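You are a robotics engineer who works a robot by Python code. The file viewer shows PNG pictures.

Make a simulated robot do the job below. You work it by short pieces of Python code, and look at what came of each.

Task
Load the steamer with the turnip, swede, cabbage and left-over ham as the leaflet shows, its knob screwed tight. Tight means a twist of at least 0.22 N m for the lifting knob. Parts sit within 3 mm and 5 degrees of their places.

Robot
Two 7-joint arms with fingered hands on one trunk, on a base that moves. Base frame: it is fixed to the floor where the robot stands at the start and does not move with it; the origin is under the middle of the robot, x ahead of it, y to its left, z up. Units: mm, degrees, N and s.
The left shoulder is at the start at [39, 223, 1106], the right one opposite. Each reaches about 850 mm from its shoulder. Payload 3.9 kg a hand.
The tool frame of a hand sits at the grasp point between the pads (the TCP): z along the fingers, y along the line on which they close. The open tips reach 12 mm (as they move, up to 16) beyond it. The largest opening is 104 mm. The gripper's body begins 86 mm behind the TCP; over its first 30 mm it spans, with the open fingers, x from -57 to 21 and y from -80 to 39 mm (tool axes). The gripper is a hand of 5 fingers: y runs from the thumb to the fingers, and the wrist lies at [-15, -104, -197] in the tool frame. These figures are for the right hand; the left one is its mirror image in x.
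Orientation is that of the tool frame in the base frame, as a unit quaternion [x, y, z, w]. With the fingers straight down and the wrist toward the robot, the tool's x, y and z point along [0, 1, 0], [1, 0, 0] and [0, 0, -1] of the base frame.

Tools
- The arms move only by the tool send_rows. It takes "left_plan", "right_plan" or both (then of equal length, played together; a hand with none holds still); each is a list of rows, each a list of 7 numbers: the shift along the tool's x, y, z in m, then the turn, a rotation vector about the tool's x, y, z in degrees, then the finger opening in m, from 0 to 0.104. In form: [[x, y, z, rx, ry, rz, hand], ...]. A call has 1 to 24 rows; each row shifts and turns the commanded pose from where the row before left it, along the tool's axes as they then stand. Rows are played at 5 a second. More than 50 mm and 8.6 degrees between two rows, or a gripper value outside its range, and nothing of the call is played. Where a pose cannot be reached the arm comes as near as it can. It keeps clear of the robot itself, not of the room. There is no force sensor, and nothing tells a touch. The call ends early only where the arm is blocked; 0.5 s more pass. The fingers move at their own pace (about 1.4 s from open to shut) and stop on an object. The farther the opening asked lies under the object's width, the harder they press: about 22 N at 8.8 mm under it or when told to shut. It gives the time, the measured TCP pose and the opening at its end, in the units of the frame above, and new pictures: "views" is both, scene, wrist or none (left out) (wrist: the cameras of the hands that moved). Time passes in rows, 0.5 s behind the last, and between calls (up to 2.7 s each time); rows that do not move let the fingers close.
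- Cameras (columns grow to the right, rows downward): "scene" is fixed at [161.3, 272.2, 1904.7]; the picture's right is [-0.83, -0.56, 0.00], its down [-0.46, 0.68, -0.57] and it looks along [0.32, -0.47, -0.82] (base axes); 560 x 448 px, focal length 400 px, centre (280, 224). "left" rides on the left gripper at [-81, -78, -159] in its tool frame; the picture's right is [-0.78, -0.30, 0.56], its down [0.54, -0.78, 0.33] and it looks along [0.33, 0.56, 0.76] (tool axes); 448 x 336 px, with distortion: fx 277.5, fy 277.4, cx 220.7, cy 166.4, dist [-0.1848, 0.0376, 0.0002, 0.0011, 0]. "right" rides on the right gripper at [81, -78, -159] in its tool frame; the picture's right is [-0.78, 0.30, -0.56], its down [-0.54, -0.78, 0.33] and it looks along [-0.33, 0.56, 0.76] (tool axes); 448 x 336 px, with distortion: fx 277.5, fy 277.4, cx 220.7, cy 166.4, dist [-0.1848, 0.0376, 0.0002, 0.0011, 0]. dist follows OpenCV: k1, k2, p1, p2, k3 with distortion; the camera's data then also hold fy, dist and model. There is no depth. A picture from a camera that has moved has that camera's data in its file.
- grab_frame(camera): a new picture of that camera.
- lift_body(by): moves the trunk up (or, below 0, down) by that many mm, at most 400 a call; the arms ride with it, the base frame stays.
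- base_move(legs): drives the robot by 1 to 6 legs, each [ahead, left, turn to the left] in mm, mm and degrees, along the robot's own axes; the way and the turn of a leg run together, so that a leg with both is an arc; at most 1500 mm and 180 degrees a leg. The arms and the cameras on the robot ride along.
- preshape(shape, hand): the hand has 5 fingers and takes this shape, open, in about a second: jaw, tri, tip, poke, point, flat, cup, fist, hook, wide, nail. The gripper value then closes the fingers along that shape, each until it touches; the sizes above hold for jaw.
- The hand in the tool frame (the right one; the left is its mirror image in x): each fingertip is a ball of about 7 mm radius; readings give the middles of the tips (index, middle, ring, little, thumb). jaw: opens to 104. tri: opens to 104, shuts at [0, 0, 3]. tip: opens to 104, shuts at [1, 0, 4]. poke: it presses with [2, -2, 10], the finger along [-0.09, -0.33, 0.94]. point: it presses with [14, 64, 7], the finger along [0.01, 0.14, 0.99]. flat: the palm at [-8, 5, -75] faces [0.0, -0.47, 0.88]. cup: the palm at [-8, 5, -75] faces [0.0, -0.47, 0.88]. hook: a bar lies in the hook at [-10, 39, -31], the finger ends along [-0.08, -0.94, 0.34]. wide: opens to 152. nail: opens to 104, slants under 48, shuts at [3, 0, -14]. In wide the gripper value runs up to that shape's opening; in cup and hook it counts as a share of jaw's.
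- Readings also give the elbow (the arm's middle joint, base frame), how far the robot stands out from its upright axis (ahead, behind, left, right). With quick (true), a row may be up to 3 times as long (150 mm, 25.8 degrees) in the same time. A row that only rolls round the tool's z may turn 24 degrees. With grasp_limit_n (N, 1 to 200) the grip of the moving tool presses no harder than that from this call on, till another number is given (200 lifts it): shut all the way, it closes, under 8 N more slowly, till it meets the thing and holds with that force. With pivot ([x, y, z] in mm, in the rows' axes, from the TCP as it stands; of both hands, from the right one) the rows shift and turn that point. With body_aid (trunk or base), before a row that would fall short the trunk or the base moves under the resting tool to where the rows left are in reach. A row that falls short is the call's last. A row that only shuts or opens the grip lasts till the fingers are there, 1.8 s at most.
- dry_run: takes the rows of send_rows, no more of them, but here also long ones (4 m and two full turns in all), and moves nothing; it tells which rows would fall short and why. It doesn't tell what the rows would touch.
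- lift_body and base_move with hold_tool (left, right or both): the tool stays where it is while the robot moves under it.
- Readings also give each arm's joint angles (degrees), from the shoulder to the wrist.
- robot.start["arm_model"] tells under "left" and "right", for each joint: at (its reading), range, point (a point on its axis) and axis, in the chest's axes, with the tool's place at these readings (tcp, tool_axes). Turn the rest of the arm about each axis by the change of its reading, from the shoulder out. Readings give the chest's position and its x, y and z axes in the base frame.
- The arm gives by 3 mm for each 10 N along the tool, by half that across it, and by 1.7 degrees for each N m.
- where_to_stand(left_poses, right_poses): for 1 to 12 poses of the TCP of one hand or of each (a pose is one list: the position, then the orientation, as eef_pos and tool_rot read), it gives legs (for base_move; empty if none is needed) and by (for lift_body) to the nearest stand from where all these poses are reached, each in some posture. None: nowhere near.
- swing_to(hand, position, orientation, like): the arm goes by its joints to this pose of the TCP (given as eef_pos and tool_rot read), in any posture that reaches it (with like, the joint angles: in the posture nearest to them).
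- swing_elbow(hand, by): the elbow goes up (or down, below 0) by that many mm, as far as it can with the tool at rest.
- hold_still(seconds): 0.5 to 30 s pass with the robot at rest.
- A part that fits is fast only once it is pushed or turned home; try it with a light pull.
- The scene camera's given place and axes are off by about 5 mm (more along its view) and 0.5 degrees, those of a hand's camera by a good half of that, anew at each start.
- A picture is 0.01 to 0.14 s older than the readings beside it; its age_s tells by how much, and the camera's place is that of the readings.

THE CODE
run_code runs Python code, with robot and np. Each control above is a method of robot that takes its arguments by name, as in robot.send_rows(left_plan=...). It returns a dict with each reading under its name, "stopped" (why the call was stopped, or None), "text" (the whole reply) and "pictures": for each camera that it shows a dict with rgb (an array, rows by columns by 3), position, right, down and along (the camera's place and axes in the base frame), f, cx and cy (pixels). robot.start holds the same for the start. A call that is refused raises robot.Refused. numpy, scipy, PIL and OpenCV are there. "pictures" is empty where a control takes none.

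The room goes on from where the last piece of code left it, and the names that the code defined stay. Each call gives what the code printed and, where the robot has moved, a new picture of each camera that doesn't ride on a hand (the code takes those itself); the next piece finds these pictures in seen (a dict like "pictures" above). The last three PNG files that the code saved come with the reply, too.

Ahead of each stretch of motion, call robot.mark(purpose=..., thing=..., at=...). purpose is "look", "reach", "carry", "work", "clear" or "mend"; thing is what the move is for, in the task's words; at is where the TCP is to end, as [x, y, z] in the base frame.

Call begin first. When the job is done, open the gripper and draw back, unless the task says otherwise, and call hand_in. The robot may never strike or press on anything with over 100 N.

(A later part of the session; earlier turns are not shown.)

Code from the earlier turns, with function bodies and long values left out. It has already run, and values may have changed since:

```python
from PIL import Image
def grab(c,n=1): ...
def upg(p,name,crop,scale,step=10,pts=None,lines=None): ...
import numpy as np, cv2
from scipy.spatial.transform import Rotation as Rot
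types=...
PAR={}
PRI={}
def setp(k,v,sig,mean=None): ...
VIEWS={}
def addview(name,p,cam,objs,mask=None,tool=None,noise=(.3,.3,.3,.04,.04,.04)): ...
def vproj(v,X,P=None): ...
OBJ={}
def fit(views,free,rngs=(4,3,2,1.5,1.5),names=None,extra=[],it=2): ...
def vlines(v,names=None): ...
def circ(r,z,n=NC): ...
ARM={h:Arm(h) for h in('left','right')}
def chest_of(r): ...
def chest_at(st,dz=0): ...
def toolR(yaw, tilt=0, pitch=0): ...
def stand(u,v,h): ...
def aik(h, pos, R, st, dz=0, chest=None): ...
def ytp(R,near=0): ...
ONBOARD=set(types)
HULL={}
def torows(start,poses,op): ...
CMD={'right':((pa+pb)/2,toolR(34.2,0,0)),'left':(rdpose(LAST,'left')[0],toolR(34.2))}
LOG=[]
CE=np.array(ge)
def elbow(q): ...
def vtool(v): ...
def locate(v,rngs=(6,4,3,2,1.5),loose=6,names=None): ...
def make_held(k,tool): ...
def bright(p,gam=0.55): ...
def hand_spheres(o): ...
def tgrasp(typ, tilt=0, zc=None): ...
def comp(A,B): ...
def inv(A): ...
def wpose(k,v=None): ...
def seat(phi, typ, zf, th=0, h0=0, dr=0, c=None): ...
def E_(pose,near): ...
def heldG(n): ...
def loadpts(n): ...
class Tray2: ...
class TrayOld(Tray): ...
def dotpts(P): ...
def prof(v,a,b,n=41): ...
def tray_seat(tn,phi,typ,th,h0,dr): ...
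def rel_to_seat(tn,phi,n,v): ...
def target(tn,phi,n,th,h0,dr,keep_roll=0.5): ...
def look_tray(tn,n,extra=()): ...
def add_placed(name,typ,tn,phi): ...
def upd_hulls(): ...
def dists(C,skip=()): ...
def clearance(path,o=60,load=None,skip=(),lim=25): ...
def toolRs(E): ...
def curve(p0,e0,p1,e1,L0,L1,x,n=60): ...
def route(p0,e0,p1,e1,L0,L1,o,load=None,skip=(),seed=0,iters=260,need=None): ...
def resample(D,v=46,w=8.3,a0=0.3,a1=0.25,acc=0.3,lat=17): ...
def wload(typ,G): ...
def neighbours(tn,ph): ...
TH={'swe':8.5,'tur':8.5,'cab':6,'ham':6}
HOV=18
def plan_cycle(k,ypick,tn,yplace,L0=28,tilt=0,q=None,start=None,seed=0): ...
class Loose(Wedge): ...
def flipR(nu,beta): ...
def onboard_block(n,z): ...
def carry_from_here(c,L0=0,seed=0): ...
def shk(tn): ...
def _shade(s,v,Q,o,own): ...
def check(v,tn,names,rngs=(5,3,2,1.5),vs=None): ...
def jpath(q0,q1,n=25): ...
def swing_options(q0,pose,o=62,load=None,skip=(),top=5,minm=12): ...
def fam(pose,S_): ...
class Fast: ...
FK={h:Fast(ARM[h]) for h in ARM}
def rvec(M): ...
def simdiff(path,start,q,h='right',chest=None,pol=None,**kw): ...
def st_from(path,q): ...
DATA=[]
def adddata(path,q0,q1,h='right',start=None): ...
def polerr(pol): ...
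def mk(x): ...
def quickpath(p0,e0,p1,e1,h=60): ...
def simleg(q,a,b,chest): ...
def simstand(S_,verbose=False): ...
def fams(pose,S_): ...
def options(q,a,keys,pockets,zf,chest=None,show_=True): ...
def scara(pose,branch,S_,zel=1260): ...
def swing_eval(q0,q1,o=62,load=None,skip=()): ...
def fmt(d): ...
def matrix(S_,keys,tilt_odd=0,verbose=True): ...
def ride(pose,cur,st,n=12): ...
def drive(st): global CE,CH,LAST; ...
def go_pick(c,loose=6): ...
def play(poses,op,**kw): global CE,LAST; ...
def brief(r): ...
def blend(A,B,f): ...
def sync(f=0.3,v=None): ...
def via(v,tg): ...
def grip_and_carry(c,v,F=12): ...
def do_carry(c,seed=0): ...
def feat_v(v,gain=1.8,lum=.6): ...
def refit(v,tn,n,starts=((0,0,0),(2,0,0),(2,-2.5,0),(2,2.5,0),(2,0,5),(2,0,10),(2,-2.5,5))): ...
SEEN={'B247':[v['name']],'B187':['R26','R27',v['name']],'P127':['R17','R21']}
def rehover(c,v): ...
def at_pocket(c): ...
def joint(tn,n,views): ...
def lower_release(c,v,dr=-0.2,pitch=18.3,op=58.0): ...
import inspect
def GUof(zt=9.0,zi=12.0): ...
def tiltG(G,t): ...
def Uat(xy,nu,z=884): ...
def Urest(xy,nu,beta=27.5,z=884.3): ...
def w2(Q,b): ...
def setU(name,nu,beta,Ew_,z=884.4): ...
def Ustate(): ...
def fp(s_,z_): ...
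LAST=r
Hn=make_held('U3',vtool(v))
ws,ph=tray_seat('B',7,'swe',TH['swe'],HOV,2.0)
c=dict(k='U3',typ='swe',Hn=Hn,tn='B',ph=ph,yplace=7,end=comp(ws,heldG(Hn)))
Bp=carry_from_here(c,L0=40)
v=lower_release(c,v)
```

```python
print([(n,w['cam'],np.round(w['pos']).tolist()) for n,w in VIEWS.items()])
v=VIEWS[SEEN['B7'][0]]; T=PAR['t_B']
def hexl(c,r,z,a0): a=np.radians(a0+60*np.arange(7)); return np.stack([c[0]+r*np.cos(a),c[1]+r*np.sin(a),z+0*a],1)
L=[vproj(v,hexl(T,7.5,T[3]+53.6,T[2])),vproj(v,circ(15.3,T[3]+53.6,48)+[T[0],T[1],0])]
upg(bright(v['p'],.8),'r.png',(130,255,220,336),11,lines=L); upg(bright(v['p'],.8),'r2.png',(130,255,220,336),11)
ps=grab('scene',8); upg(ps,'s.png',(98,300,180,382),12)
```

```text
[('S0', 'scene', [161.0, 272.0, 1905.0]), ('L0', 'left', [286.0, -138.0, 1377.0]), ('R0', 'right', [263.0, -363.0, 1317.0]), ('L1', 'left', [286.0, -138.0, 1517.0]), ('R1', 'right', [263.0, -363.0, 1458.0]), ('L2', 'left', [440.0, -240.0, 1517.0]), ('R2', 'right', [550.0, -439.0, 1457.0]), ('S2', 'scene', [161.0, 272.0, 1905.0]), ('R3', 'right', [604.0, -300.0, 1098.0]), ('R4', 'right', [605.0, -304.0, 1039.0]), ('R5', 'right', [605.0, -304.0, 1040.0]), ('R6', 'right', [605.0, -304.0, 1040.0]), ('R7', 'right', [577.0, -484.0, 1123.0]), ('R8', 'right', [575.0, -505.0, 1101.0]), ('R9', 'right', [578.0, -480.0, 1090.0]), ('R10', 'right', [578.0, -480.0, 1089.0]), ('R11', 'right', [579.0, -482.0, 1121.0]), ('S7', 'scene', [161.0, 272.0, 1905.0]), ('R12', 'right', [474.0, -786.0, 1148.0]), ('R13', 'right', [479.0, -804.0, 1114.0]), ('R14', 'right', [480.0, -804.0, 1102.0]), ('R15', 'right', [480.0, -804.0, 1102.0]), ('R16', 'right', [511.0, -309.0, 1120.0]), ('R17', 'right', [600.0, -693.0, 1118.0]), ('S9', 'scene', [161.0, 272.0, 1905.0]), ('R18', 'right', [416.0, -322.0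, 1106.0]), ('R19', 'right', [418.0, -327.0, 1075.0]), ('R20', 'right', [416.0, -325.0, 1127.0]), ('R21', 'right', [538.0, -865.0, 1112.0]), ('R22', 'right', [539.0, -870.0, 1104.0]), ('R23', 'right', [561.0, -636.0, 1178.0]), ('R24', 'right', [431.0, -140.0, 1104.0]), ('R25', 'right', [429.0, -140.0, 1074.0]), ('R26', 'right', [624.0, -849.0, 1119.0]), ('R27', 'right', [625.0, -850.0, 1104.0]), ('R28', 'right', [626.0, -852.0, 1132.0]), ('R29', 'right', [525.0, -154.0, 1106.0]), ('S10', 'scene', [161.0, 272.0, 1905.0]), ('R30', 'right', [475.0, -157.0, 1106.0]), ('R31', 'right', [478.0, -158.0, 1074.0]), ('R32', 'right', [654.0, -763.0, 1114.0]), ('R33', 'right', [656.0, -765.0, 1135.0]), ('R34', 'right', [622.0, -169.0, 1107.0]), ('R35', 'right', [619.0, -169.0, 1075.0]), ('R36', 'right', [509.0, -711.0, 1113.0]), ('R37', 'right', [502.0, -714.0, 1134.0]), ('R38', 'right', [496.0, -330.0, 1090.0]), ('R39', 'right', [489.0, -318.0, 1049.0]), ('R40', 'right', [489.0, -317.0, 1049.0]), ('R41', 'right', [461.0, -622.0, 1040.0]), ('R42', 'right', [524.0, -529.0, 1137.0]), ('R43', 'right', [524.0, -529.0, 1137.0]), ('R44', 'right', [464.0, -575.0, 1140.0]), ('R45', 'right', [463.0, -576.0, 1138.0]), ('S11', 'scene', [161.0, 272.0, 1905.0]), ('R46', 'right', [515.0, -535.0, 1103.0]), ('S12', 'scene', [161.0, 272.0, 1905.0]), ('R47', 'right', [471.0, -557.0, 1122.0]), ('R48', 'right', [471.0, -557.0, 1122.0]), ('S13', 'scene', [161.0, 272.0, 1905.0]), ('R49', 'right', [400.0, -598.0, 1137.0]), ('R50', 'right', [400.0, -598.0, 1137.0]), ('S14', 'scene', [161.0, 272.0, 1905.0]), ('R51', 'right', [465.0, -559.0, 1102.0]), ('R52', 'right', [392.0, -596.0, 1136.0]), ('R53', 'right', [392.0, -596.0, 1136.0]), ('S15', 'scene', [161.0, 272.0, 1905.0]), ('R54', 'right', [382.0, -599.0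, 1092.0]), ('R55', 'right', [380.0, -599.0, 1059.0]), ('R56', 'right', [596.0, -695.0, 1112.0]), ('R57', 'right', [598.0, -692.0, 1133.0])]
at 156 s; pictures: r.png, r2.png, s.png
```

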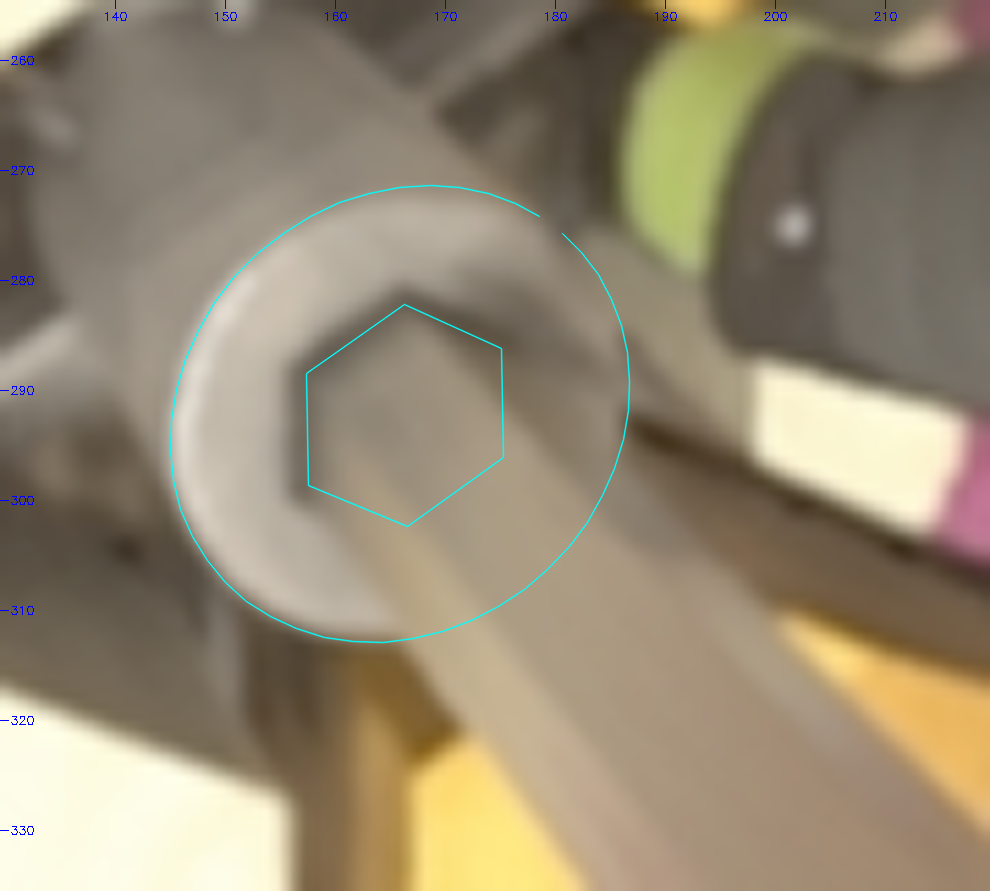

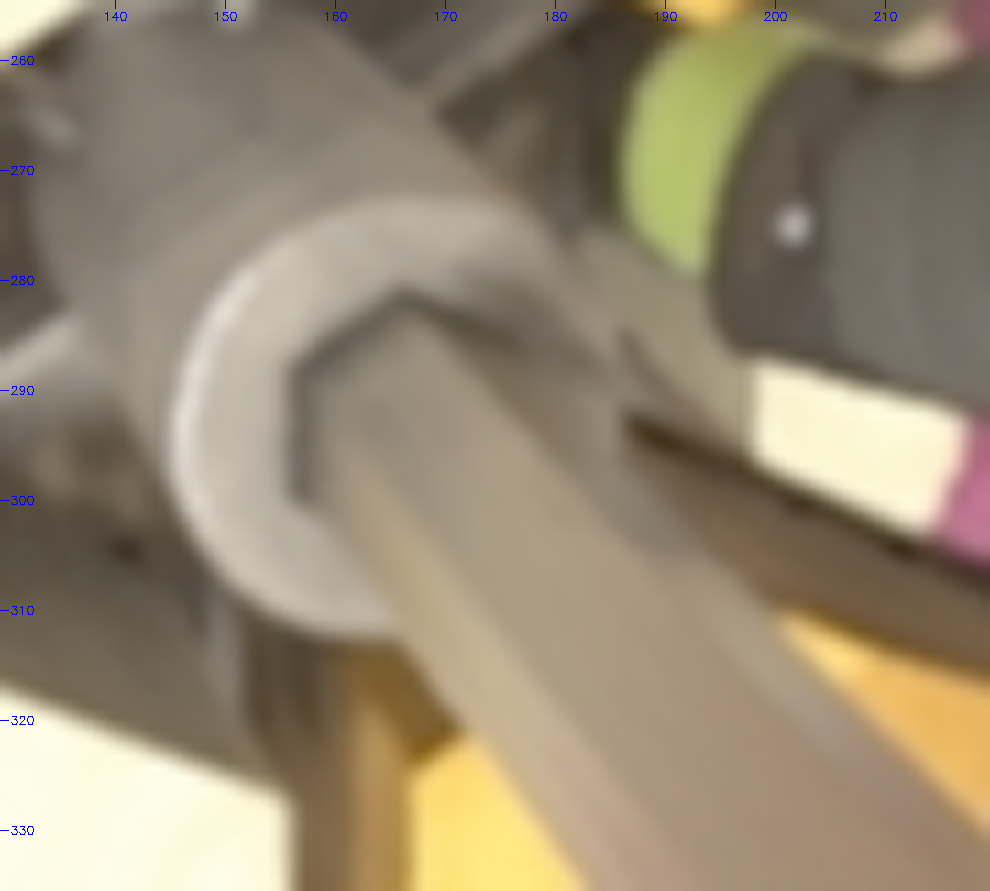

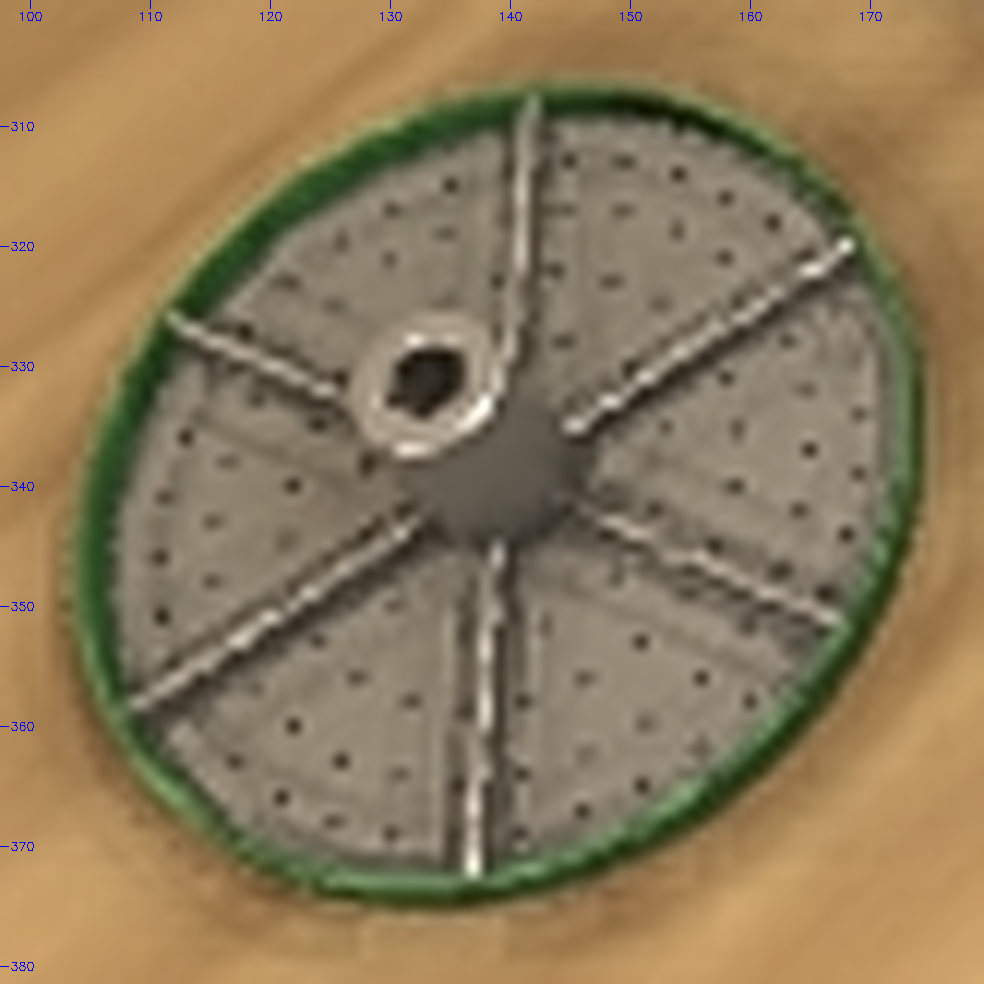

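```python
T=PAR['t_B']; ims=[]
for n,w in VIEWS.items():
    X=np.array([[T[0],T[1],1070.]]); c_=(X[0]-w['pos'])@w['R'].T
    if c_[2]<30 or abs(c_[0]/c_[2])>1 or abs(c_[1]/c_[2])>.8: continue
    uv=vproj(w,X)[0]; H_,W_=w['p']['rgb'].shape[:2]
    if 5<uv[0]<W_-5 and 5<uv[1]<H_-5 and not (w['mask'] is not None and w['mask'][int(uv[1]),int(uv[0])]) and (w['cam']!='scene' or n in('S0','S9')):
        print(n,uv,np.linalg.norm(c_).round())
        r_=int(max(14,60*277/np.linalg.norm(c_))); im=cv2.copyMakeBorder(w['p']['rgb'],200,200,200,200,cv2.BORDER_CONSTANT); u,v_=(uv+200).round().astype(int)
        im=cv2.resize(im[v_-r_:v_+r_,u-r_:u+r_],(400,400),interpolation=cv2.INTER_CUBIC); cv2.putText(im,n,(5,20),0,.7,(255,0,0),2); ims.append(im)
while len(ims)%3: ims.append(ims[0]*0)
Image.fromarray(np.vstack([np.hstack(ims[i:i+3]) for i in range(0,len(ims),3)])).save('m.png')
```

```text
S0 [362.9  98. ] 1402.0
R0 [364.6 204.2] 571.0
R1 [308.2 219.6] 645.0
S9 [362.9  98. ] 1402.0
at 156 s; pictures: m.png
```

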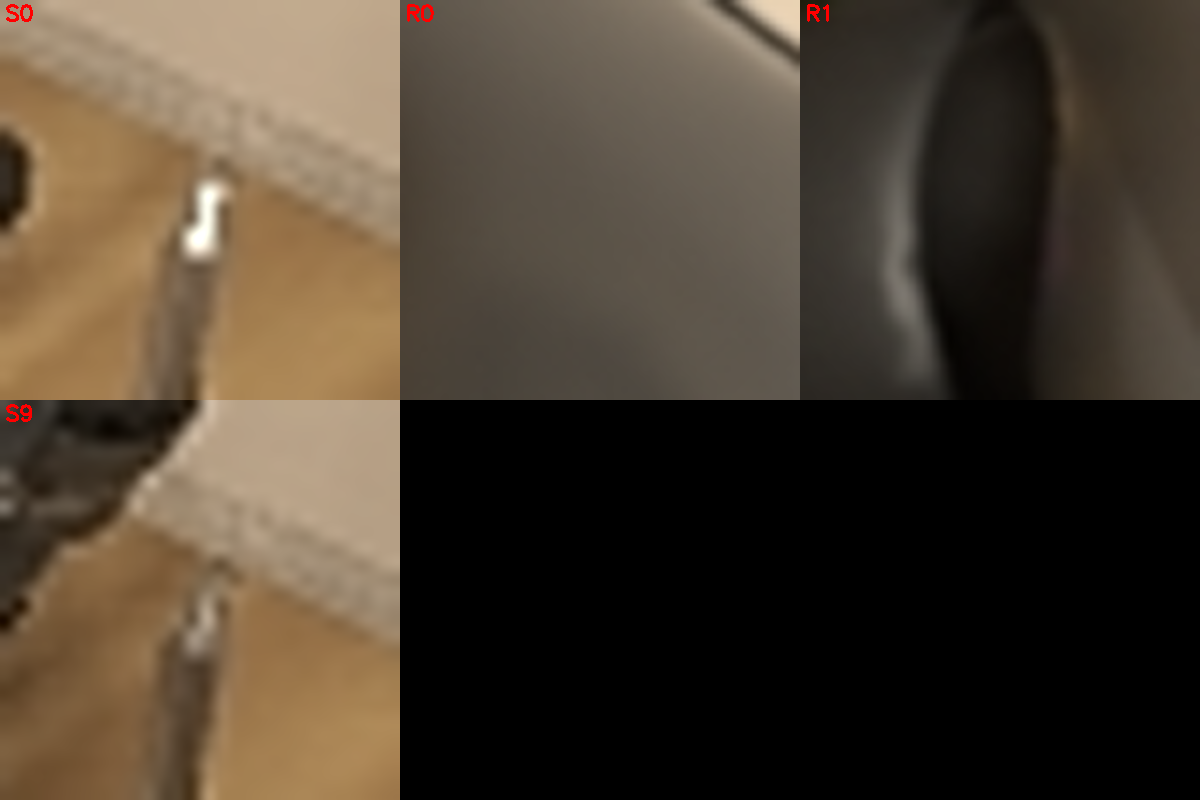

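```python
import time,os
print(os.cpu_count()); t0=time.time()
keys=['m6','f5','m5b','n5','n3','f1','f4b','n6','f3','m3','m1','n1']
print(matrix(LAST['robot x, y, heading'],keys),time.time()-t0)
cp,cR=chest_of(LAST); Pp=FK['right'].fk(np.array(LAST['right_joint angles']))[2]; print(Pp@cR.T+cp, np.linalg.norm(np.diff(Pp,axis=0),axis=1))
print(robot.start['arm_model']['right'])
```

```text
2
m6:- f5:..++++ m5b:..oooo n5:- n3:- f1:- f4b:- n6:- f3:- m3:- m1:- n1:- 1.0148015022277832
[[ 189.5 -300.  1249.4]
 [ 243.5 -343.6 1249.5]
 [ 312.  -405.8 1282.8]
 [ 471.7 -560.4 1342.9]
 [ 518.5 -637.2 1301.9]
 [ 592.6 -787.9 1183.4]
 [ 610.2 -787.7 1131.3]] [ 69.5  98.3 230.2  98.8 205.5  55. ]
{'at': [22.59, 94.22, 32.08, 109.23, 97.7, -99.88, 21.72], 'range': [[-66.0, 170.0], [-23.0, 147.0], [-147.0, 147.0], [2.0, 144.0], [-164.0, 164.0], [-115.0, 115.0], [-172.0, 172.0]], 'point': [[39.6, -151.0, 0.9], [39.6, -220.5, 1.1], [36.8, -318.5, 8.0], [41.9, -546.4, 40.4], [98.9, -529.4, 119.3], [213.2, -454.0, 272.6], [250.5, -454.1, 232.2]], 'axis': [[-0.0002, -1.0, 0.0023], [-0.9232, -0.0007, -0.3843], [-0.0285, -0.9971, 0.0702], [-0.815, 0.0638, 0.5759], [0.5558, 0.367, 0.7459], [0.2715, -0.9282, 0.2544], [0.6788, -0.0027, -0.7343]], 'slides': [False, False, False, False, False, False, False], 'tcp': [336.9, -439.6, 86.8], 'tool_axes': [[0.0003, 1.0, -0.0034], [0.995, 0.0, 0.1002], [0.1001, -0.0034, -0.995]]}
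at 156 s; pictures: none, as the robot has not moved
```

```python
A_=ARM['right']
def famm(pose,S_,ret=False):
    Q,E,Wd,D=aik('right',*pose,S_)
    if not len(Q): return (-1,None) if ret else -1
    k=(Q[:,1]>70)&(Q[:,2]<40)&(Q[:,5]>8)&(E[:,2]>1170)
    if not k.any(): return (-1,None) if ret else -1
    m=np.minimum(Q-A_.rg[:,0],A_.rg[:,1]-Q)[k]; m[:,3]=np.minimum(m[:,3],Q[k,3]-15); m=m.min(1)
    return (m.max(),Q[k][m.argmax()]) if ret else m.max()
PK={k:comp(wpose(k),tgrasp(types[k])) for k in keys}
PO={(zf,ph):comp(seat(ph,'cab',zf,17,6,0),tgrasp('cab')) for zf in (953,1017) for ph in (7,67,127,187,247,307)}
t0=time.time(); res=[]
for u in (60,105,150):
  for v_ in (-380,-300,-220,-140,-60,20):
    for h in (30,45,60,75,90):
        S_=stand(u,v_,h); a=[famm(PK[k],S_) for k in keys]; b=[famm(PO[k],S_) for k in PO]; res.append((u,v_,h,a,b))
print(time.time()-t0); print(keys)
for u,v_,h,a,b in sorted(res,key=lambda r:-(np.minimum(r[3],12).sum()+np.minimum(r[4],12).sum()))[:25]: print(u,v_,h,np.round(a).astype(int),np.round(b).astype(int))
```

```text
10.81163477897644
['m6', 'f5', 'm5b', 'n5', 'n3', 'f1', 'f4b', 'n6', 'f3', 'm3', 'm1', 'n1']
60 -220 75 [31 39 30  9 19 -1 34 26 18 15 -1 -1] [25 13 14 29 22 15 17 11  9 18 22 13]
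105 -140 60 [27 39 24  4  8 -1 39 25  6 11 -1 -1] [22 23 24 22 19 18 23 22 19 16 19 17]
60 -380 90 [29 39 37 18 17 -1 33 15 18 16 -1 -1] [24  4 18  7 12 28 16  6 13 12 11 27]
105 -220 75 [31 37 21  2 19 -1 30 19 16 17 -1 -1] [21 10  5 18 12 26 13  8  8 21 12 24]
60 -300 75 [25 37 36 16  6 -1 41 17 -1  4 -1 -1] [17 28 27 26 13 16 20 18 21 18 14 25]
150 -140 60 [26 33 15 -1  5 -1 35 19  9  8 -1 -1] [17 23 25 20 13 24 21 18 18 16 13 28]
60 -220 60 [29 17 26 17  1 -1 49 23 -1 -1 -1 -1] [36 37 34 35 29 20 29 31 29 31 25 20]
105 -220 60 [26 20 28 10  1 -1 44 16 -1  1 -1 -1] [34 34 32 34 23 31 29 29 28 29 21 25]
105 -300 75 [24 36 27 10  6 -1 38 10  1  5 -1 -1] [22 25 25 24  7 18 16 19 21 18  7 25]
60 -380 75 [26 17 20 18 -1 -1 42 13 -1 -1 -1 -1] [34 30 28 30 24 30 29 26 24 25 22 25]
105 -140 45 [35 20 16 12 -1 -1 39 25 -1 -1 -1 -1] [29 35 30 31 36 15 30 30 24 26 31 16]
105 -300 60 [27 14 16 11 -1 -1 27 10 -1 -1 -1 -1] [27 23 21 23 26 29 23 18 15 18 20 24]
150 -220 75 [26 30 13 -1 16 -1 28 13 15 18 -1 -1] [18 13 19 25  2 33 10  4  9 22  4 24]
105 -380 90 [23 38 29 12 21 -1 30  7 17 16 -1 -1] [21  5 18  2  3 30 14  7 15 24  3 25]
105 -380 75 [22 17 21 19 -1 -1 29  5 -1 -1 -1 -1] [31 29 27 30 18 30 27 24 22 25 17 24]
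150 -140 45 [30 18 17  5 -1 -1 40 18 -1 -1 -1 -1] [35 30 27 29 33 25 29 24 22 24 27 26]
60 -300 60 [34  3 16 16 -1 -1 26 18 -1 -1 -1 -1] [30 26 23 24 29 22 25 20 17 19 24 22]
60 -300 90 [37 35 30 10 30 -1 30 22 26 32 -1 -1] [19  7  9 21 -1 19 11 -1 -1 13 18 17]
150 -220 60 [23 25 21  3 -1 -1 34  9 -1 -1 -1 -1] [33 32 30 31 17 29 28 28 27 28 18 25]
150 -380 75 [14 19 19 16 -1 -1 29 -1 -1 -1 -1 -1] [30 29 27 30 12 29 25 24 22 24 13 22]
150 -300 60 [18 16 18  6 -1 -1 22  3 -1 -1 -1 -1] [25 21 20 23 23 28 21 17 15 18 17 23]
150 -300 75 [18 36 20  4  3 -1 31  3  4  5 -1 -1] [18 25 24 24  4 12 17 18 20 15  4 15]
150 -140 75 [32 27 10 -1  7  3 26 25 35 20  4  1] [17  3  7 -1 17 10 15  3 -1 12 19 12]
105 -220 45 [36  2  6  5 -1 -1 27 18 -1 -1 -1 -1] [31 30 25 22 25 29 26 28 21 18 20 26]
150 -220 45 [27  4  7  3 -1 -1 15 10 -1 -1 -1 -1] [25 23 19 18 22 24 19 20 14 12 16 18]
at 156 s; pictures: none, as the robot has not moved
```

```python
for S_ in (stand(60,-220,75),stand(105,-140,60),stand(105,-60,60),stand(105,-100,75)):
    print(np.round(S_))
    for k in ('f1','m1','n1'): print('  ',k,fams(PK[k],S_))
res2=[]
for u in (20,60,105,150):
  for v_ in (-220,-160,-100,-40,20,80):
    for h in (45,55,65,75,85,95):
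        S_=stand(u,v_,h); a=[famm(PK[k],S_) for k in ('n3','f3','m3','f1','m1','n1')]
        if min(a[3:])<3: continue
        b=[famm(PO[k],S_) for k in PO]; res2.append((u,v_,h,a,b))
for u,v_,h,a,b in sorted(res2,key=lambda r:-(2*np.minimum(r[3],12).sum()+np.minimum(r[4],12).sum()))[:20]: print(u,v_,h,np.round(a).astype(int),np.round(b).astype(int))
```

```text
[  35. -225.   68.]
   f1 84 37 -130 25 110 -98 147 z1213 m16 | 84 37 -130 25 -69 98 -32 z1213 m16 | 82 17 117 25 -138 -93 126 z1199 m21 | 83 18 121 25 36 92 -52 z1203 m22
   m1 93 43 -130 56 -68 96 -6 z1252 m16 | 90 -1 122 56 -140 -83 126 z1239 m21 | 90 -1 122 56 39 83 -53 z1239 m21
   n1 81 48 -101 73 99 -105 -163 z1211 m8 | 93 45 -122 73 -69 96 13 z1252 m18 | 99 -10 136 73 -147 -74 135 z1290 m10 | 99 -10 136 73 32 74 -44 z1290 m10
[  88. -151.   54.]
   f1 93 31 -133 49 109 -94 160 z1252 m11 | 91 33 -128 49 -75 96 -19 z1245 m18 | 89 -6 122 49 -144 -80 120 z1235 m16 | 91 -5 126 49 30 79 -57 z1243 m17
   m1 94 34 -127 70 -71 94 1 z1262 m19
   n1 88 36 -113 84 105 -98 -158 z1236 m13 | 95 33 -125 84 -67 92 19 z1266 m21
[ 98. -72.  54.]
   f1 95 48 -127 71 -82 94 -12 z1262 m19 | 95 -7 127 71 -148 -65 111 z1271 m15 | 95 -7 127 71 31 65 -68 z1271 m15
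   m1 96 49 -125 88 -79 95 7 z1263 m19 | 103 -16 138 88 -152 -58 121 z1311 m6 | 103 -16 138 88 27 58 -58 z1311 m6
   n1 94 47 -121 101 103 -93 -154 z1257 m17 | 94 47 -121 101 -76 93 25 z1257 m21
[  93. -111.   68.]
   f1 95 68 -123 78 -86 97 -7 z1253 m17 | 92 1 119 78 -138 -65 104 z1256 m24 | 92 1 119 78 41 65 -75 z1256 m24
   m1 99 66 -128 94 -80 95 11 z1262 m18 | 100 -8 129 94 -142 -59 113 z1295 m14 | 100 -8 129 94 37 59 -66 z1295 m14 | -58 138 4 94 -51 67 0 z1362 m7
   n1 94 64 -121 106 102 -93 -149 z1251 m21 | 94 64 -121 106 -77 93 30 z1251 m21 | -59 138 14 106 124 -66 -161 z1359 m6 | -59 138 14 106 -55 66 18 z1359 m6
105 -160 85 [10 38 24 16 18 19] [-1  7  2 14 -1 -1 -1  1 -1 11 -1 -1]
150 -220 95 [ 8 34 20 16 19 21] [ 5 -1 -1 -1 -1  0  4 -1 -1  9  3  0]
60 -220 95 [19 39 35 17 15 19] [-1 -1  1  7 -1 -1 -1 -1 -1  8 -1 -1]
105 -220 95 [13 37 27 17 15 20] [-1  2 -1 -1  2 -1 -1 -1 -1  7  2 -1]
150 -160 85 [ 4 32 17 16 18  8] [ 2 -1 -1 -1  7 -1  5 -1 -1 10  8 -1]
60 -160 85 [17 39 32 18 18 18] [-1 -1  4 -6 -1 -1 -1 -1  2  0 -1 -1]
150 -100 75 [ 2 31 16 14  7  5] [-1  6  4 20 -1 -1 -1  5  0 12 -1 -1]
20 -220 95 [26 40 37 19 16 16] [-1 -1 -1 -1 -1 -1 -1 -1 -1 -1 -1 -1]
20 -160 85 [23 40 38 15 18 18] [-1 -1 -1 -1 -1 -1 -1 -1 -1 -1 -1 -1]
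20 -160 95 [20 36 31 19 32 35] [-1 -1 -1 -1 -1 -1 -1 -1 -1 -1 -1 -1]
20 -100 85 [18 39 35 17 20 22] [-1 -1 -1 -1 -1 -1 -1 -1 -1 -1 -1 -1]
20 -100 95 [16 32 27 39 39 36] [-1 -1 -1 -1 -1 -1 -1 -1 -1 -1 -1 -1]
20 -40 75 [18 41 36 19 15 18] [-1 -1 -1 -1 -1 -1 -1 -1 -1 -1 -1 -1]
20 -40 85 [15 34 29 35 37 33] [-1 -1 -1 -1 -1 -1 -1 -1 -1 -1 -1 -1]
20 -40 95 [14 31 26 40 37 28] [-1 -1 -1 -1 -1 -1 -1 -1 -1 -1 -1 -1]
20 20 75 [16 39 33 18 31 31] [-1 -1 -1 -1 -1 -1 -1 -1 -1 -1 -1 -1]
20 20 85 [14 31 26 40 39 26] [-1 -1 -1 -1 -1 -1 -1 -1 -1 -1 -1 -1]
20 20 95 [15 35 29 35 31 22] [-1 -1 -1 -1 -1 -1 -1 -1 -1 -1 -1 -1]
20 80 65 [18 42 36 19 18 21] [-1 -1 -1 -1 -1 -1 -1 -1 -1 -1 -1 -1]
20 80 75 [16 34 28 40 37 25] [-1 -1 -1 -1 -1 -1 -1 -1 -1 -1 -1 -1]
at 156 s; pictures: none, as the robot has not moved
```

```python
def scm(pose,S_,ret=False,dz=0):
    Q,E,Wd,D=aik('right',*pose,S_,dz)
    if not len(Q): return (-1,None) if ret else -1
    k=(Q[:,0]>45)&(Q[:,2]<-60)&(Q[:,5]>8)&(E[:,2]>1190+dz)
    if not k.any(): return (-1,None) if ret else -1
    m=np.minimum(Q-A_.rg[:,0],A_.rg[:,1]-Q)[k]; m[:,3]=np.minimum(m[:,3],Q[k,3]-15); m=m[:,[0,1,2,3,5]].min(1)
    return (m.max(),Q[k][m.argmax()]) if ret else m.max()
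res3=[]
for u in (70,110,150):
  for v_ in (-300,-250,-200,-150,-100,-50):
    for h in (20,30,40,50,60):
        S_=stand(u,v_,h); a=[scm(PK[k],S_) for k in keys]; b=[scm(PO[k],S_) for k in PO]; res3.append((u,v_,h,a,b))
print(keys)
for u,v_,h,a,b in sorted(res3,key=lambda r:-(np.minimum(r[3],18).sum()+np.minimum(r[4],18).sum()))[:16]: print(u,v_,h,np.round(a).astype(int),np.round(b).astype(int))
```

```text
['m6', 'f5', 'm5b', 'n5', 'n3', 'f1', 'f4b', 'n6', 'f3', 'm3', 'm1', 'n1']
150 -100 40 [34 19 13  5 21 17 45 23 21 19 19 21] [30 34 28 27 31 29 31 30 24 21 26 29]
150 -100 30 [43 20 19 12 22 -1 53 25 21 21 17 19] [28 40 30 32 40 27 28 30 22 24 37 28]
110 -150 40 [41 20 16 15 21 -1 55 24 21 20 14 18] [35 37 32 29 32 35 35 34 27 25 29 36]
150 -150 40 [34 18 17  9 23 -1 45 17 20 21 17 20] [33 30 25 23 26 31 31 28 21 18 22 28]
110 -150 50 [29 16 15  9 21  2 43 20 21 19 17 21] [32 28 22 21 25 31 27 23 17 15 19 25]
70 -200 50 [37 21 18 16 20 -1 59 24 21 19 -1 15] [35 31 26 23 27 33 31 28 21 18 21 28]
110 -200 40 [38 19 18 18 21 -1 56 20 21 19 -1 12] [38 36 30 27 29 35 37 34 27 23 26 33]
110 -150 60 [20 19 18  3 21 18 40 13 18 17 19 22] [22 21 17 17 16 20 22 17 11  9 15 17]
70 -150 40 [47 22 18 16 20 -1 62 31 22 20 -1 16] [15 32 30 32 34 17 17 31 23 24 35 19]
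110 -200 50 [32 19 16 13 22 -1 49 17 20 20 12 18] [27 25 20 18 20 25 23 20 14 11 14 20]
150 -150 30 [38 21 19 16 23 -1 53 20 20 20 -1 12] [45 44 33 32 37 43 44 36 24 23 33 41]
150 -100 50 [23 -1 16 -1 19 18 40 15 18 19 20 22] [27 27 21 21 23 24 27 21 15 14 20 24]
150 -200 40 [30 19 20 14 22 -1 46 13 20 20 -1 14] [30 29 24 21 23 28 29 27 21 17 20 26]
70 -150 50 [34 19 13 14 21 -1 -1 24 22 20 16 19] [16 33 29 28 32 17 17 31 24 22 27 18]
150 -150 50 [25 16 13  3 21 16 39 17 20 19 19 22] [25 21 17 15 19 24 19 15 10  9 13 18]
110 -200 30 [28 21 20 20 22 -1 54 24 19 19 -1 -1] [45 42 30 26 41 47 42 31 18 18 29 41]
at 156 s; pictures: none, as the robot has not moved
```

```python
print(vars(OBJ['B'])); print(PRI['ts_B'],PRI['t_B'],PRI['dots']); print(VIEWS['R34']['objs'],VIEWS['S0']['objs'],[n for n,w in VIEWS.items() if 'g' in w['objs'] or 'r' in w['objs']])
setp('ts_G',[88,11.5,85.3,10,15.3,63.5,7.5,-2.8],[.3,1,.3,1,.3,2,.5,.6]); setp('t_G',[657.7,194.5,12,885],[4,4,4,1.0]); OBJ['G']=Tray2('G','ts_G',dots=dotpts)
setp('ts_R',[88,11.5,85.3,10,15.3,44,7.5,-2.8],[.3,1,.3,1,.3,2,.5,.6]); setp('t_R',[892.5,-152,25.5,885],[4,4,4,1.0]); OBJ['R']=Tray2('R','ts_R',dots=dotpts)
vs=addview('S16',ps,'scene',['G','R']+list(ONBOARD)); print(locate(vs,names=list(ONBOARD),rngs=(2,1.5),loose=3)[1:],PAR['v_S16'])
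for tn in 'GR':
    print(fit(['S16'],['t_'+tn,'ts_'+tn],names=[tn],rngs=(2,1.5,1.5))[1:],PAR['t_'+tn],PAR['ts_'+tn])
upg(ps,'s.png',(98,300,180,382),10,lines=vlines(vs,['G'])); upg(ps,'s2.png',(130,175,210,245),10,lines=vlines(vs,['R']))
```

```text
{'name': 'B', 'shk': 'ts_B', 'keys': ['t_B', 'ts_B', 'dots'], 'stem': True, 'dots': <function dotpts at 0x7f855b8bb2e0>, 'ndots': 66, 'use': {'r', 'b', 'h', 'o', 'i'}}
(array([ 88.3,   9. ,  85.3,   9. ,  15.7,  55. ,   7.5, -16. ]), array([0.6, 3. , 1. , 3. , 0.7, 5. , 1. , 3. ])) (array([ 564. , -776. ,   36.5,  900. ]), array([10., 10., 10.,  6.])) (array([32.2, 47.3, 62.5, 74. ]), array([0.7, 0.7, 0.7, 0.7]))
['f5', 'U', 'n3', 'f3', 'm5b', 'm6', 'n6', 'f2', 'f4b', 'm1', 'n1', 'f1', 'n5', 'm3'] ['f1', 'm1', 'n1', 'f2', 'm2', 'n2', 'f3', 'm3', 'n3', 'f4', 'm4', 'n4', 'f5', 'm5', 'n5', 'f6', 'm6', 'n6', 'g', 'r'] ['S0', 'L0', 'L1', 'R1', 'L2', 'R2', 'S2']
(np.float64(0.1381946328088743), 580) [-0.4 -0.3  0.  -0.   0.  -0. ]
(np.float64(0.18633877792871725), 122) [657.8 194.6  11.9 885.2] [88.  11.  85.6 10.  15.3 63.5  7.5 -2.5]
(np.float64(0.11761918892712178), 113) [ 893.6 -151.7   25.2  885. ] [87.9 11.1 85.3 10.  15.3 44.   7.5 -2.6]
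at 156 s; pictures: s.png, s2.png
```

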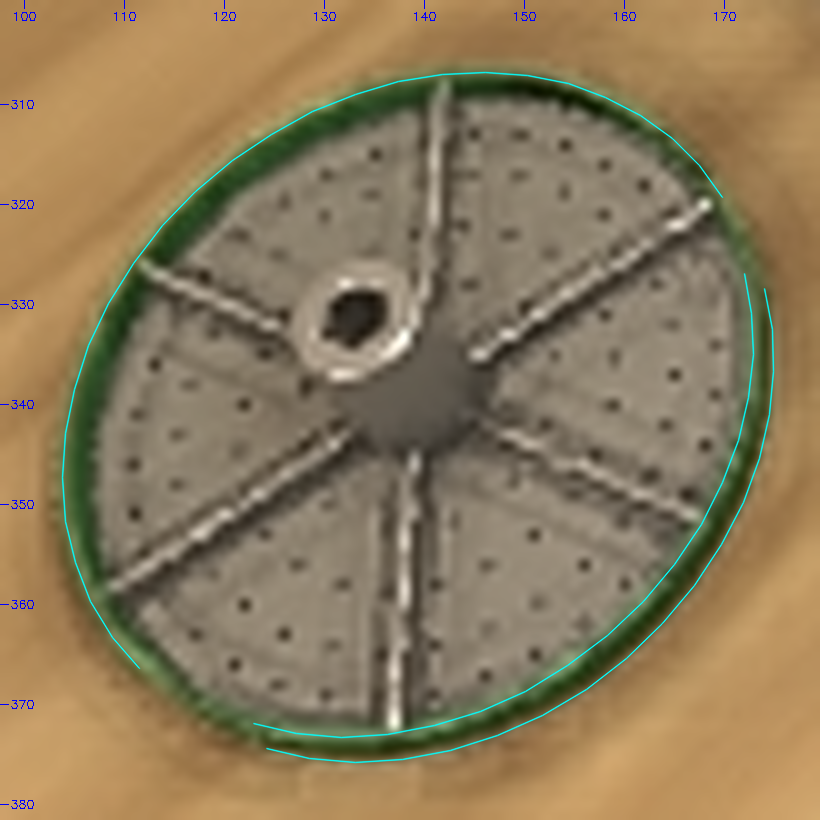

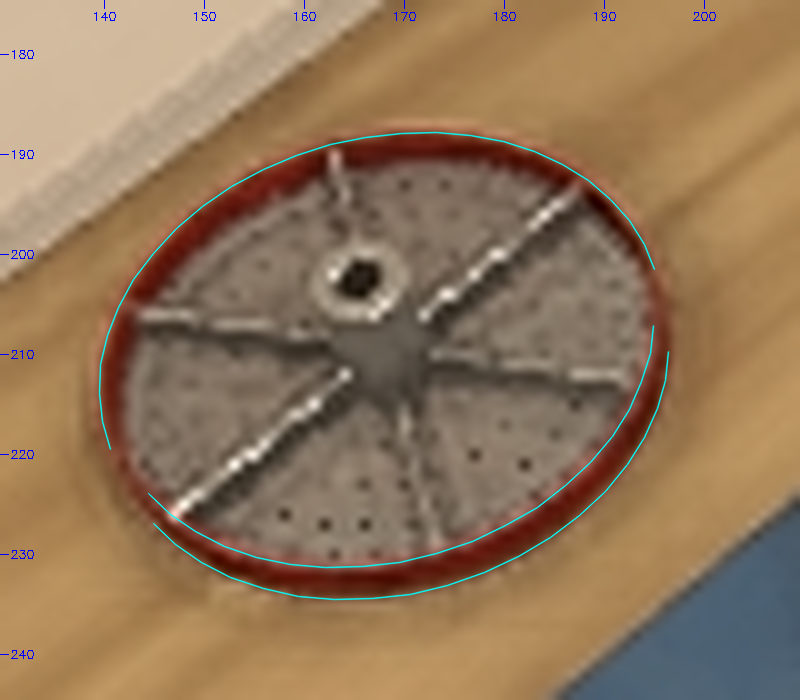

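```python
upd_hulls(); print(list(HULL))
def sleeve_pose(T,hub,yaw,tilt=-27,depth=11):
    R_=toolR(yaw,tilt,0); return (np.array([T[0],T[1],T[3]+hub-depth])-R_@[0,-.4,3.4],R_)
def stemclear(pose,c,z0,z1,o=28):
    S=hand_spheres(o); C=S[:,:3]@pose[1].T+pose[0]; dz=np.maximum(0,np.maximum(C[:,2]-z1,z0-C[:,2])); dr=np.maximum(0,np.linalg.norm(C[:,:2]-c[:2],axis=1)-8); d=np.hypot(dr,dz)-S[:,3]; i=d.argmin(); return round(d[i],1),S[i]
for tl in (-20,-27,-34):
    P_=sleeve_pose([566.7,-779.4,0,953],63.5,-60,tl); print(tl,stemclear(P_,PAR['t_B'],1022,1083),(P_[0]+P_[1]@[-15,-104,-197]).round())
q0=np.array(LAST['right_joint angles']); ch=chest_of(LAST)
for yp in (35,65,95,5):
    gp=sleeve_pose(PAR['t_G'],63.5,yp); q1,e1,m1,el1,n1=simleg(q0,(CMD['right'][0],CE),(gp[0]+[0,0,25],E_(gp,yp)),ch); print(yp,'err %.1f m %.0f'%(e1,m1),q1.round(),el1.round(),n1); print('     ',fams(gp,LAST['robot x, y, heading']))
    for dy in (-95.3,-35.3):
        pl=sleeve_pose([566.7,-779.4,0,1092],63.5,yp+dy); q2,e2,m2,el2,n2=simleg(q1,(gp[0],E_(gp,yp)),(pl[0],E_(pl,yp+dy)),ch)
        dn=[(pl[0]-[0,0,z],pl[1]) for z in np.linspace(10,139,10)]; qs=simdiff(dn,pl,q2); print('   place',round(yp+dy),'err %.1f m %.0f'%(e2,m2),q2.round(),el2.round(),'->',qs[-1].round(),elbow(qs[-1]).round())
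```

```text
['f5', 'n3', 'f3', 'm5b', 'm6', 'n6', 'f4b', 'm1', 'n1', 'f1', 'n5', 'm3', 'P127', 'B187', 'B247', 'B307', 'B67', 'B7']
-20 (np.float64(7.9), array([ -9.,  12., -35.,   9.])) [ 443. -731. 1189.]
-27 (np.float64(11.3), array([ -9.,  12., -35.,   9.])) [ 425. -742. 1177.]
-34 (np.float64(12.0), array([  0. , -24.4,  -3.1,   7.7])) [ 407. -752. 1163.]
35 err 83.1 m 0 [-65. 147.  30.  83.  58. -10. 114.] [ 541. -246. 1350.] 27
      74 33 -86 58 68 -34 58 z1173 m56 | 76 33 -92 58 -108 32 -120 z1185 m51 | 47 5 0 58 18 -63 19 z1045 m28 | 94 -14 134 58 115 38 132 z1263 m8
   place -60 err 82.7 m 0 [ -47.   35.  124.   99.   44. -100.   37.] [ 276. -623. 1080.] -> [-35.  22. 111.  98.  40. -83.  31.] [ 240. -568. 1010.]
   place 0 err 82.7 m 0 [ -65.   49.  138.   51.   74. -110.  -25.] [ 322. -654. 1176.] -> [ -49.   42.  122.   51.   71. -100.  -36.] [ 308. -632. 1107.]
65 err 118.2 m 0 [-66. 147.  28.  76.  10.  12. 141.] [ 541. -247. 1349.] 27
      69 14 -30 18 72 -59 -22 z1153 m16 | 68 11 -10 18 -126 62 155 z1149 m16 | 68 9 4 18 39 -63 -26 z1148 m16 | 68 9 4 18 -140 63 153 z1148 m16
   place -30 err 158.5 m 0 [  25.  141. -131.   79.   59.   55.  115.] [ 341. -568. 1468.] -> [  45.  134. -138.   79.   61.   42.  101.] [ 332. -625. 1393.]
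   place 30 err 117.8 m 0 [  65.  120. -134.   14.   17.  113.  105.] [ 378. -638. 1303.] -> [  96.  122. -120.   13.  -26.  112.  101.] [ 371. -645. 1225.]
95 err 172.7 m 0 [-66. 147.  28.  71.  10.  28. 119.] [ 541. -246. 1348.] 27
      none D=703
   place 0 err 171.9 m 0 [ 83. 144. -83.  51. -44.  82. 147.] [ 249. -670. 1285.] -> [  87.  141. -111.   51.  -26.   67.  130.] [ 260. -671. 1256.]
   place 60 err 171.9 m 0 [ 76. 126. -80.  32. -51. 115.  97.] [ 352. -650. 1296.] -> [113. 125. -78.  31. -91. 115.  93.] [ 363. -643. 1188.]
5 err 102.8 m 0 [-66. 147.  36.  88.  53. -31. 139.] [ 541. -247. 1348.] 27
      74 29 -87 66 37 -56 109 z1170 m52 | 86 28 -110 66 -132 48 -59 z1222 m31 | 43 -2 0 66 -14 -66 56 z1026 m20 | 45 -12 17 66 154 62 -135 z1037 m9
   place -90 err 102.4 m 0 [ -47.   35.  115.  108.   24. -107.   68.] [ 281. -622. 1080.] -> [-29.  22. 103. 108.  12. -90.  62.] [ 259. -548.  993.]
   place -30 err 102.4 m 0 [ -52.   40.  132.   79.   63. -102.    6.] [ 289. -638. 1112.] -> [-43.  28. 116.  79.  64. -86.  -2.] [ 251. -604. 1050.]
at 156 s; pictures: none, as the robot has not moved
```

```python
def scq(pose,S_,br=1,zel=1255):
    Q,E,_,_=aik('right',*pose,S_)
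    if not len(Q): return None
    m=np.minimum(Q-A_.rg[:,0],A_.rg[:,1]-Q).min(1); k=(Q[:,2]<-40)&(Q[:,0]>40)&(np.sign(Q[:,5])==br)&(m>3)
    if not k.any(): return None
    return Q[k][(np.abs(E[k,2]-zel)-4*np.minimum(m[k],22)).argmin()]
def seqA(yg=335,yg2=300,yr=348.6,yr2=300):
    tp=lambda zf,h,y: sleeve_pose([566.7,-779.4,0,zf],h,y)
    L=[('G',sleeve_pose(PAR['t_G'],63.5,yg),yg),('Gtop',tp(1092,63.5,yg2),yg2),('Gdn',tp(953,63.5,yg2),yg2)]
    for k,ph in (('f5',307),('m5b',247),('f1',187),('n3',127),('n5',67),('m6',7)):
        L+=[(k,PK[k],263 if PAR['w_'+k][2]<0 else 83),('c%d'%ph,PO[(953,ph)],ph)]
    return L
def simseq(S_,L,br=1,verbose=True,q=None):
    ch=chest_at(S_); q=scq(L[0][1],S_,br) if q is None else q
    if q is None: return -9
    if verbose: print(L[0][0],q.round())
    a=(L[0][1][0],E_(L[0][1],L[0][2])); out=[]
    for nm,P_,y in L[1:]:
        b=(P_[0],E_(P_,y)); q1,e,m,el,n=simleg(q,a,b,ch); out.append(round(m) if e<3 else -1)
        if verbose: print('  %-5s err %4.0f m %3.0f n %2d'%(nm,e,m,n),q1.round(),el.round())
        q=q1 if e<3 else scq(P_,S_,br); a=b
        if q is None: break
    return out
simseq(stand(135,-115,44),seqA())
```

```text
G [  93.    7. -123.   72. -124.   70.  -27.]
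  Gtop  err   28 m   0 n 27 [ 100.  147.  -75.   89. -103.   66. -133.] [ 169. -614. 1213.]
  Gdn   err    0 m   0 n  7 [ 155.  147.  -74.   89. -142.   85. -161.] [ 282. -528. 1016.]
  f5    err    0 m   0 n 14 [  96.   76. -121.   99. -104.   97.  -18.] [ 526. -489. 1250.]
  c307  err    0 m   7 n 15 [  72.  115. -107.   44.  -65.   56. -163.] [ 352. -613. 1283.]
  m5b   err    0 m   4 n 15 [  34.   82.  -56.  118. -109.  109.   -3.] [ 489. -529. 1205.]
  c247  err    0 m   3 n 15 [  46.  118. -109.   56.  -54.   55. -100.] [ 358. -600. 1341.]
  f1    err  154 m   0 n 24 [-63. 147.  33.  89. -69.  66. -11.] [ 566. -277. 1361.]
  c187  err    0 m   0 n 23 [  63.  125. -104.   67.  -70.   80.  -33.] [ 306. -616. 1326.]
  n3    err    0 m   1 n 18 [ 74.  49. -96. 116. -94. 110.  24.] [ 575. -355. 1186.]
  c127  err    0 m   0 n 20 [  44.  121. -101.   68.  -36.   74.   18.] [ 349. -597. 1357.]
  n5    err    0 m   2 n 20 [  14.   81.  -44.  138. -116.  113.    4.] [ 477. -537. 1191.]
  c67   err    0 m   1 n 28 [ -9. 113. -92.  58.  28.  68.  45.] [ 458. -536. 1359.]
  m6    err    0 m  15 n 10 [ -5. 119. -68. 105.  28.  38.  35.] [ 453. -521. 1395.]
  c7    err    0 m  14 n 12 [-32. 106. -90.  45.  56.  63.  95.] [ 483. -530. 1313.]
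at 156 s; pictures: none, as the robot has not moved
```

```python
gp=sleeve_pose(PAR['t_G'],63.5,35); path=quickpath(CMD['right'][0],CE,gp[0]+[0,0,25],E_(gp,35))
r=robot.dry_run(right_plan=torows(CMD['right'],path[::2],60)); print(r.keys()); print(r['text'])
print(robot.where_to_stand(right_poses=[list(gp[0])+list(Rot.from_matrix(gp[1]).as_quat())])['text'])
print(len(LOG),len(DATA)); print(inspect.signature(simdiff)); 
import dis; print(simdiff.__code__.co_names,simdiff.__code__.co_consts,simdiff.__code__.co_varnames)
```

```text
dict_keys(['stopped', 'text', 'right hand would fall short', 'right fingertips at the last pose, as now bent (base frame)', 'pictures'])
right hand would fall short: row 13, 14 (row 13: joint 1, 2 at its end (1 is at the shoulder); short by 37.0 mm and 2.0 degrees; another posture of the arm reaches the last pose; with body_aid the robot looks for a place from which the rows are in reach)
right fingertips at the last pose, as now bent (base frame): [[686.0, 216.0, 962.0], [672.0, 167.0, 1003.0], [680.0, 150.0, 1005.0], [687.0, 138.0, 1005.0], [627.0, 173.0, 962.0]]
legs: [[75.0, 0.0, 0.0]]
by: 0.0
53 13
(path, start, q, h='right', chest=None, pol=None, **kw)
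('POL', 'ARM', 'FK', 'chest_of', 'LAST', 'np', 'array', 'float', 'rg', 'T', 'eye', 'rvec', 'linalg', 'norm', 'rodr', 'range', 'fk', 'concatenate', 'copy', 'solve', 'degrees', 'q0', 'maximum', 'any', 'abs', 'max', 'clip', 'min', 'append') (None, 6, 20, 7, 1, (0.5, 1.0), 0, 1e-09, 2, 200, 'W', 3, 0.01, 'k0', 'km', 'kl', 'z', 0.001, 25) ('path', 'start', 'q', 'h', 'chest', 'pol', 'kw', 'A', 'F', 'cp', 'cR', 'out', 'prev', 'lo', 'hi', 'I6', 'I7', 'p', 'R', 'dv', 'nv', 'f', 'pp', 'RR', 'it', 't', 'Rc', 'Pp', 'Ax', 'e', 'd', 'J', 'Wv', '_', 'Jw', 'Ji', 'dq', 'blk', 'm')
at 156 s; pictures: scene
```

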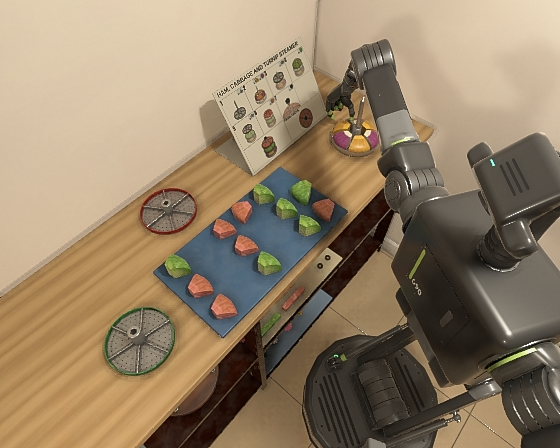

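```python
print(chest_at(LAST['robot x, y, heading'],-50)[0],chest_of(LAST)[0])
def famm(pose,S_,dz=0,ret=False):
    Q,E,Wd,D=aik('right',*pose,S_,dz)
    if not len(Q): return (-1,None) if ret else -1
    k=(Q[:,1]>80)&(Q[:,0]<70)&(Q[:,2]<60)&(Q[:,5]>8)&(E[:,2]>1250+dz)
    if not k.any(): return (-1,None) if ret else -1
    m=np.minimum(Q-A_.rg[:,0],A_.rg[:,1]-Q)[k]; m[:,3]=np.minimum(m[:,3],Q[k,3]-15); m=m.min(1)
    return (m.max(),Q[k][m.argmax()]) if ret else m.max()
t0=time.time(); res=[]
for dz in (-60,-120,-180):
 for u in (50,100,150):
  for v_ in (-300,-230,-160,-90):
    for h in (55,65,75,85):
        S_=stand(u,v_,h); a=[famm(PK[k],S_,dz) for k in keys]; b=[famm(PO[k],S_,dz) for k in PO]; res.append((dz,u,v_,h,a,b))
print(time.time()-t0); print(keys)
for dz,u,v_,h,a,b in sorted(res,key=lambda r:-(2*np.minimum(r[4],10).sum()+np.minimum(r[5],10).sum()))[:20]: print(dz,u,v_,h,np.round(a).astype(int),np.round(b).astype(int))
```

```text
[  47.2 -234.8 1199.5] [  47.1 -235.9 1248.8]
18.18120241165161
['m6', 'f5', 'm5b', 'n5', 'n3', 'f1', 'f4b', 'n6', 'f3', 'm3', 'm1', 'n1']
-60 50 -230 65 [18 31 31 12 12 -1 41 13  5 11 -1 -1] [23 25 27 24 18 15 22 23 22 18 17 13]
-120 50 -230 65 [11 28 25 10 18 -1 36  3 12 17 -1 -1] [23 23 22 19 18 13 21 20 18 16 16 13]
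-120 50 -230 75 [17 27 23  5 25 -1 24 16 24 23  2  5] [14 12 10  7  7  6 14 12  9  7  7  4]
-60 100 -230 65 [14 31 24  4 11 -1 36 11  9 11 -1 -1] [21 26 26 24 15 18 18 20 19 17 14 11]
-60 50 -300 75 [16 33 32 14 15 -1 36 14  5 13 -1 -1] [16 18 21 20 13  8 14 15 14 13  9  5]
-180 50 -230 75 [12 22 17  6 19 -1 23 11 20 19  6  8] [14 12  9  7  7  4 -1 12  8  5  8 -1]
-180 100 -160 65 [ 9 21 17 -1 18  3 23 10 19 18  6  5] [14 15 12 11 11  1 -1 14 11  9 12 -1]
-60 100 -160 55 [18 31 25  4  9 -1 42 13  6  9 -1 -1] [29 32 30 31 24 22 27 27 25 23 22 12]
-180 50 -230 55 [23 19 19 18  8 -1 36  8  3  8 -1 -1] [28 22 16 21 25 21 20 19 12 18 21 15]
-60 50 -230 75 [23 33 29  7 26 -1 29 22 19 26 -1  0] [13 12 10  8  8  5 14 12 10  7  7  6]
-180 150 -160 65 [ 9 19  8 -1 12  6 17 12 19 19  6  3] [11 11  9  6  6  6 10  9  7  5  6  5]
-120 100 -160 65 [13 27 18 -1 17  0 25 15 23 23  2  3] [18 17 14 11 12  1 14 15 12 11 11  1]
-120 50 -300 75 [ 8 27 25 12 20 -1 31  5 14 20 -1 -1] [15 15 15 15 10  5 12 13 12 10  9  3]
-60 100 -300 75 [14 32 24  6 13 -1 31  6 11 13 -1 -1] [19 20 21 21  7  9 11 12 12 13  7  6]
-180 50 -230 65 [ 8 22 20 11 14 -1 33 -1 14 15 -1 -1] [21 20 18 16 16 13 14 17 13 14 14  8]
-180 50 -300 65 [15 19 19 19 10 -1 31  2  5  9 -1 -1] [22 19 16 22 19 16 18 15 11 14 15 12]
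-180 100 -230 55 [16 19 19  9  9 -1 30  1  7  8 -1 -1] [25 17 15 19 21 22 20 14 10 17 16 17]
-60 150 -160 55 [14 32 15 -1  7 -1 32 11  9  9 -1 -1] [28 30 30 28 20 23 23 24 24 21 18 17]
-120 150 -160 65 [13 26  8 -1 11  2 19 11 24 23  3  0] [12 12 10  8  8  6 11 11  8  6  6  6]
-180 100 -300 65 [ 8 19 19 11  9 -1 26 -1  9  9 -1 -1] [20 16 16 19 16 17 15 13 11 12 11 13]
at 156 s; pictures: none, as the robot has not moved
```

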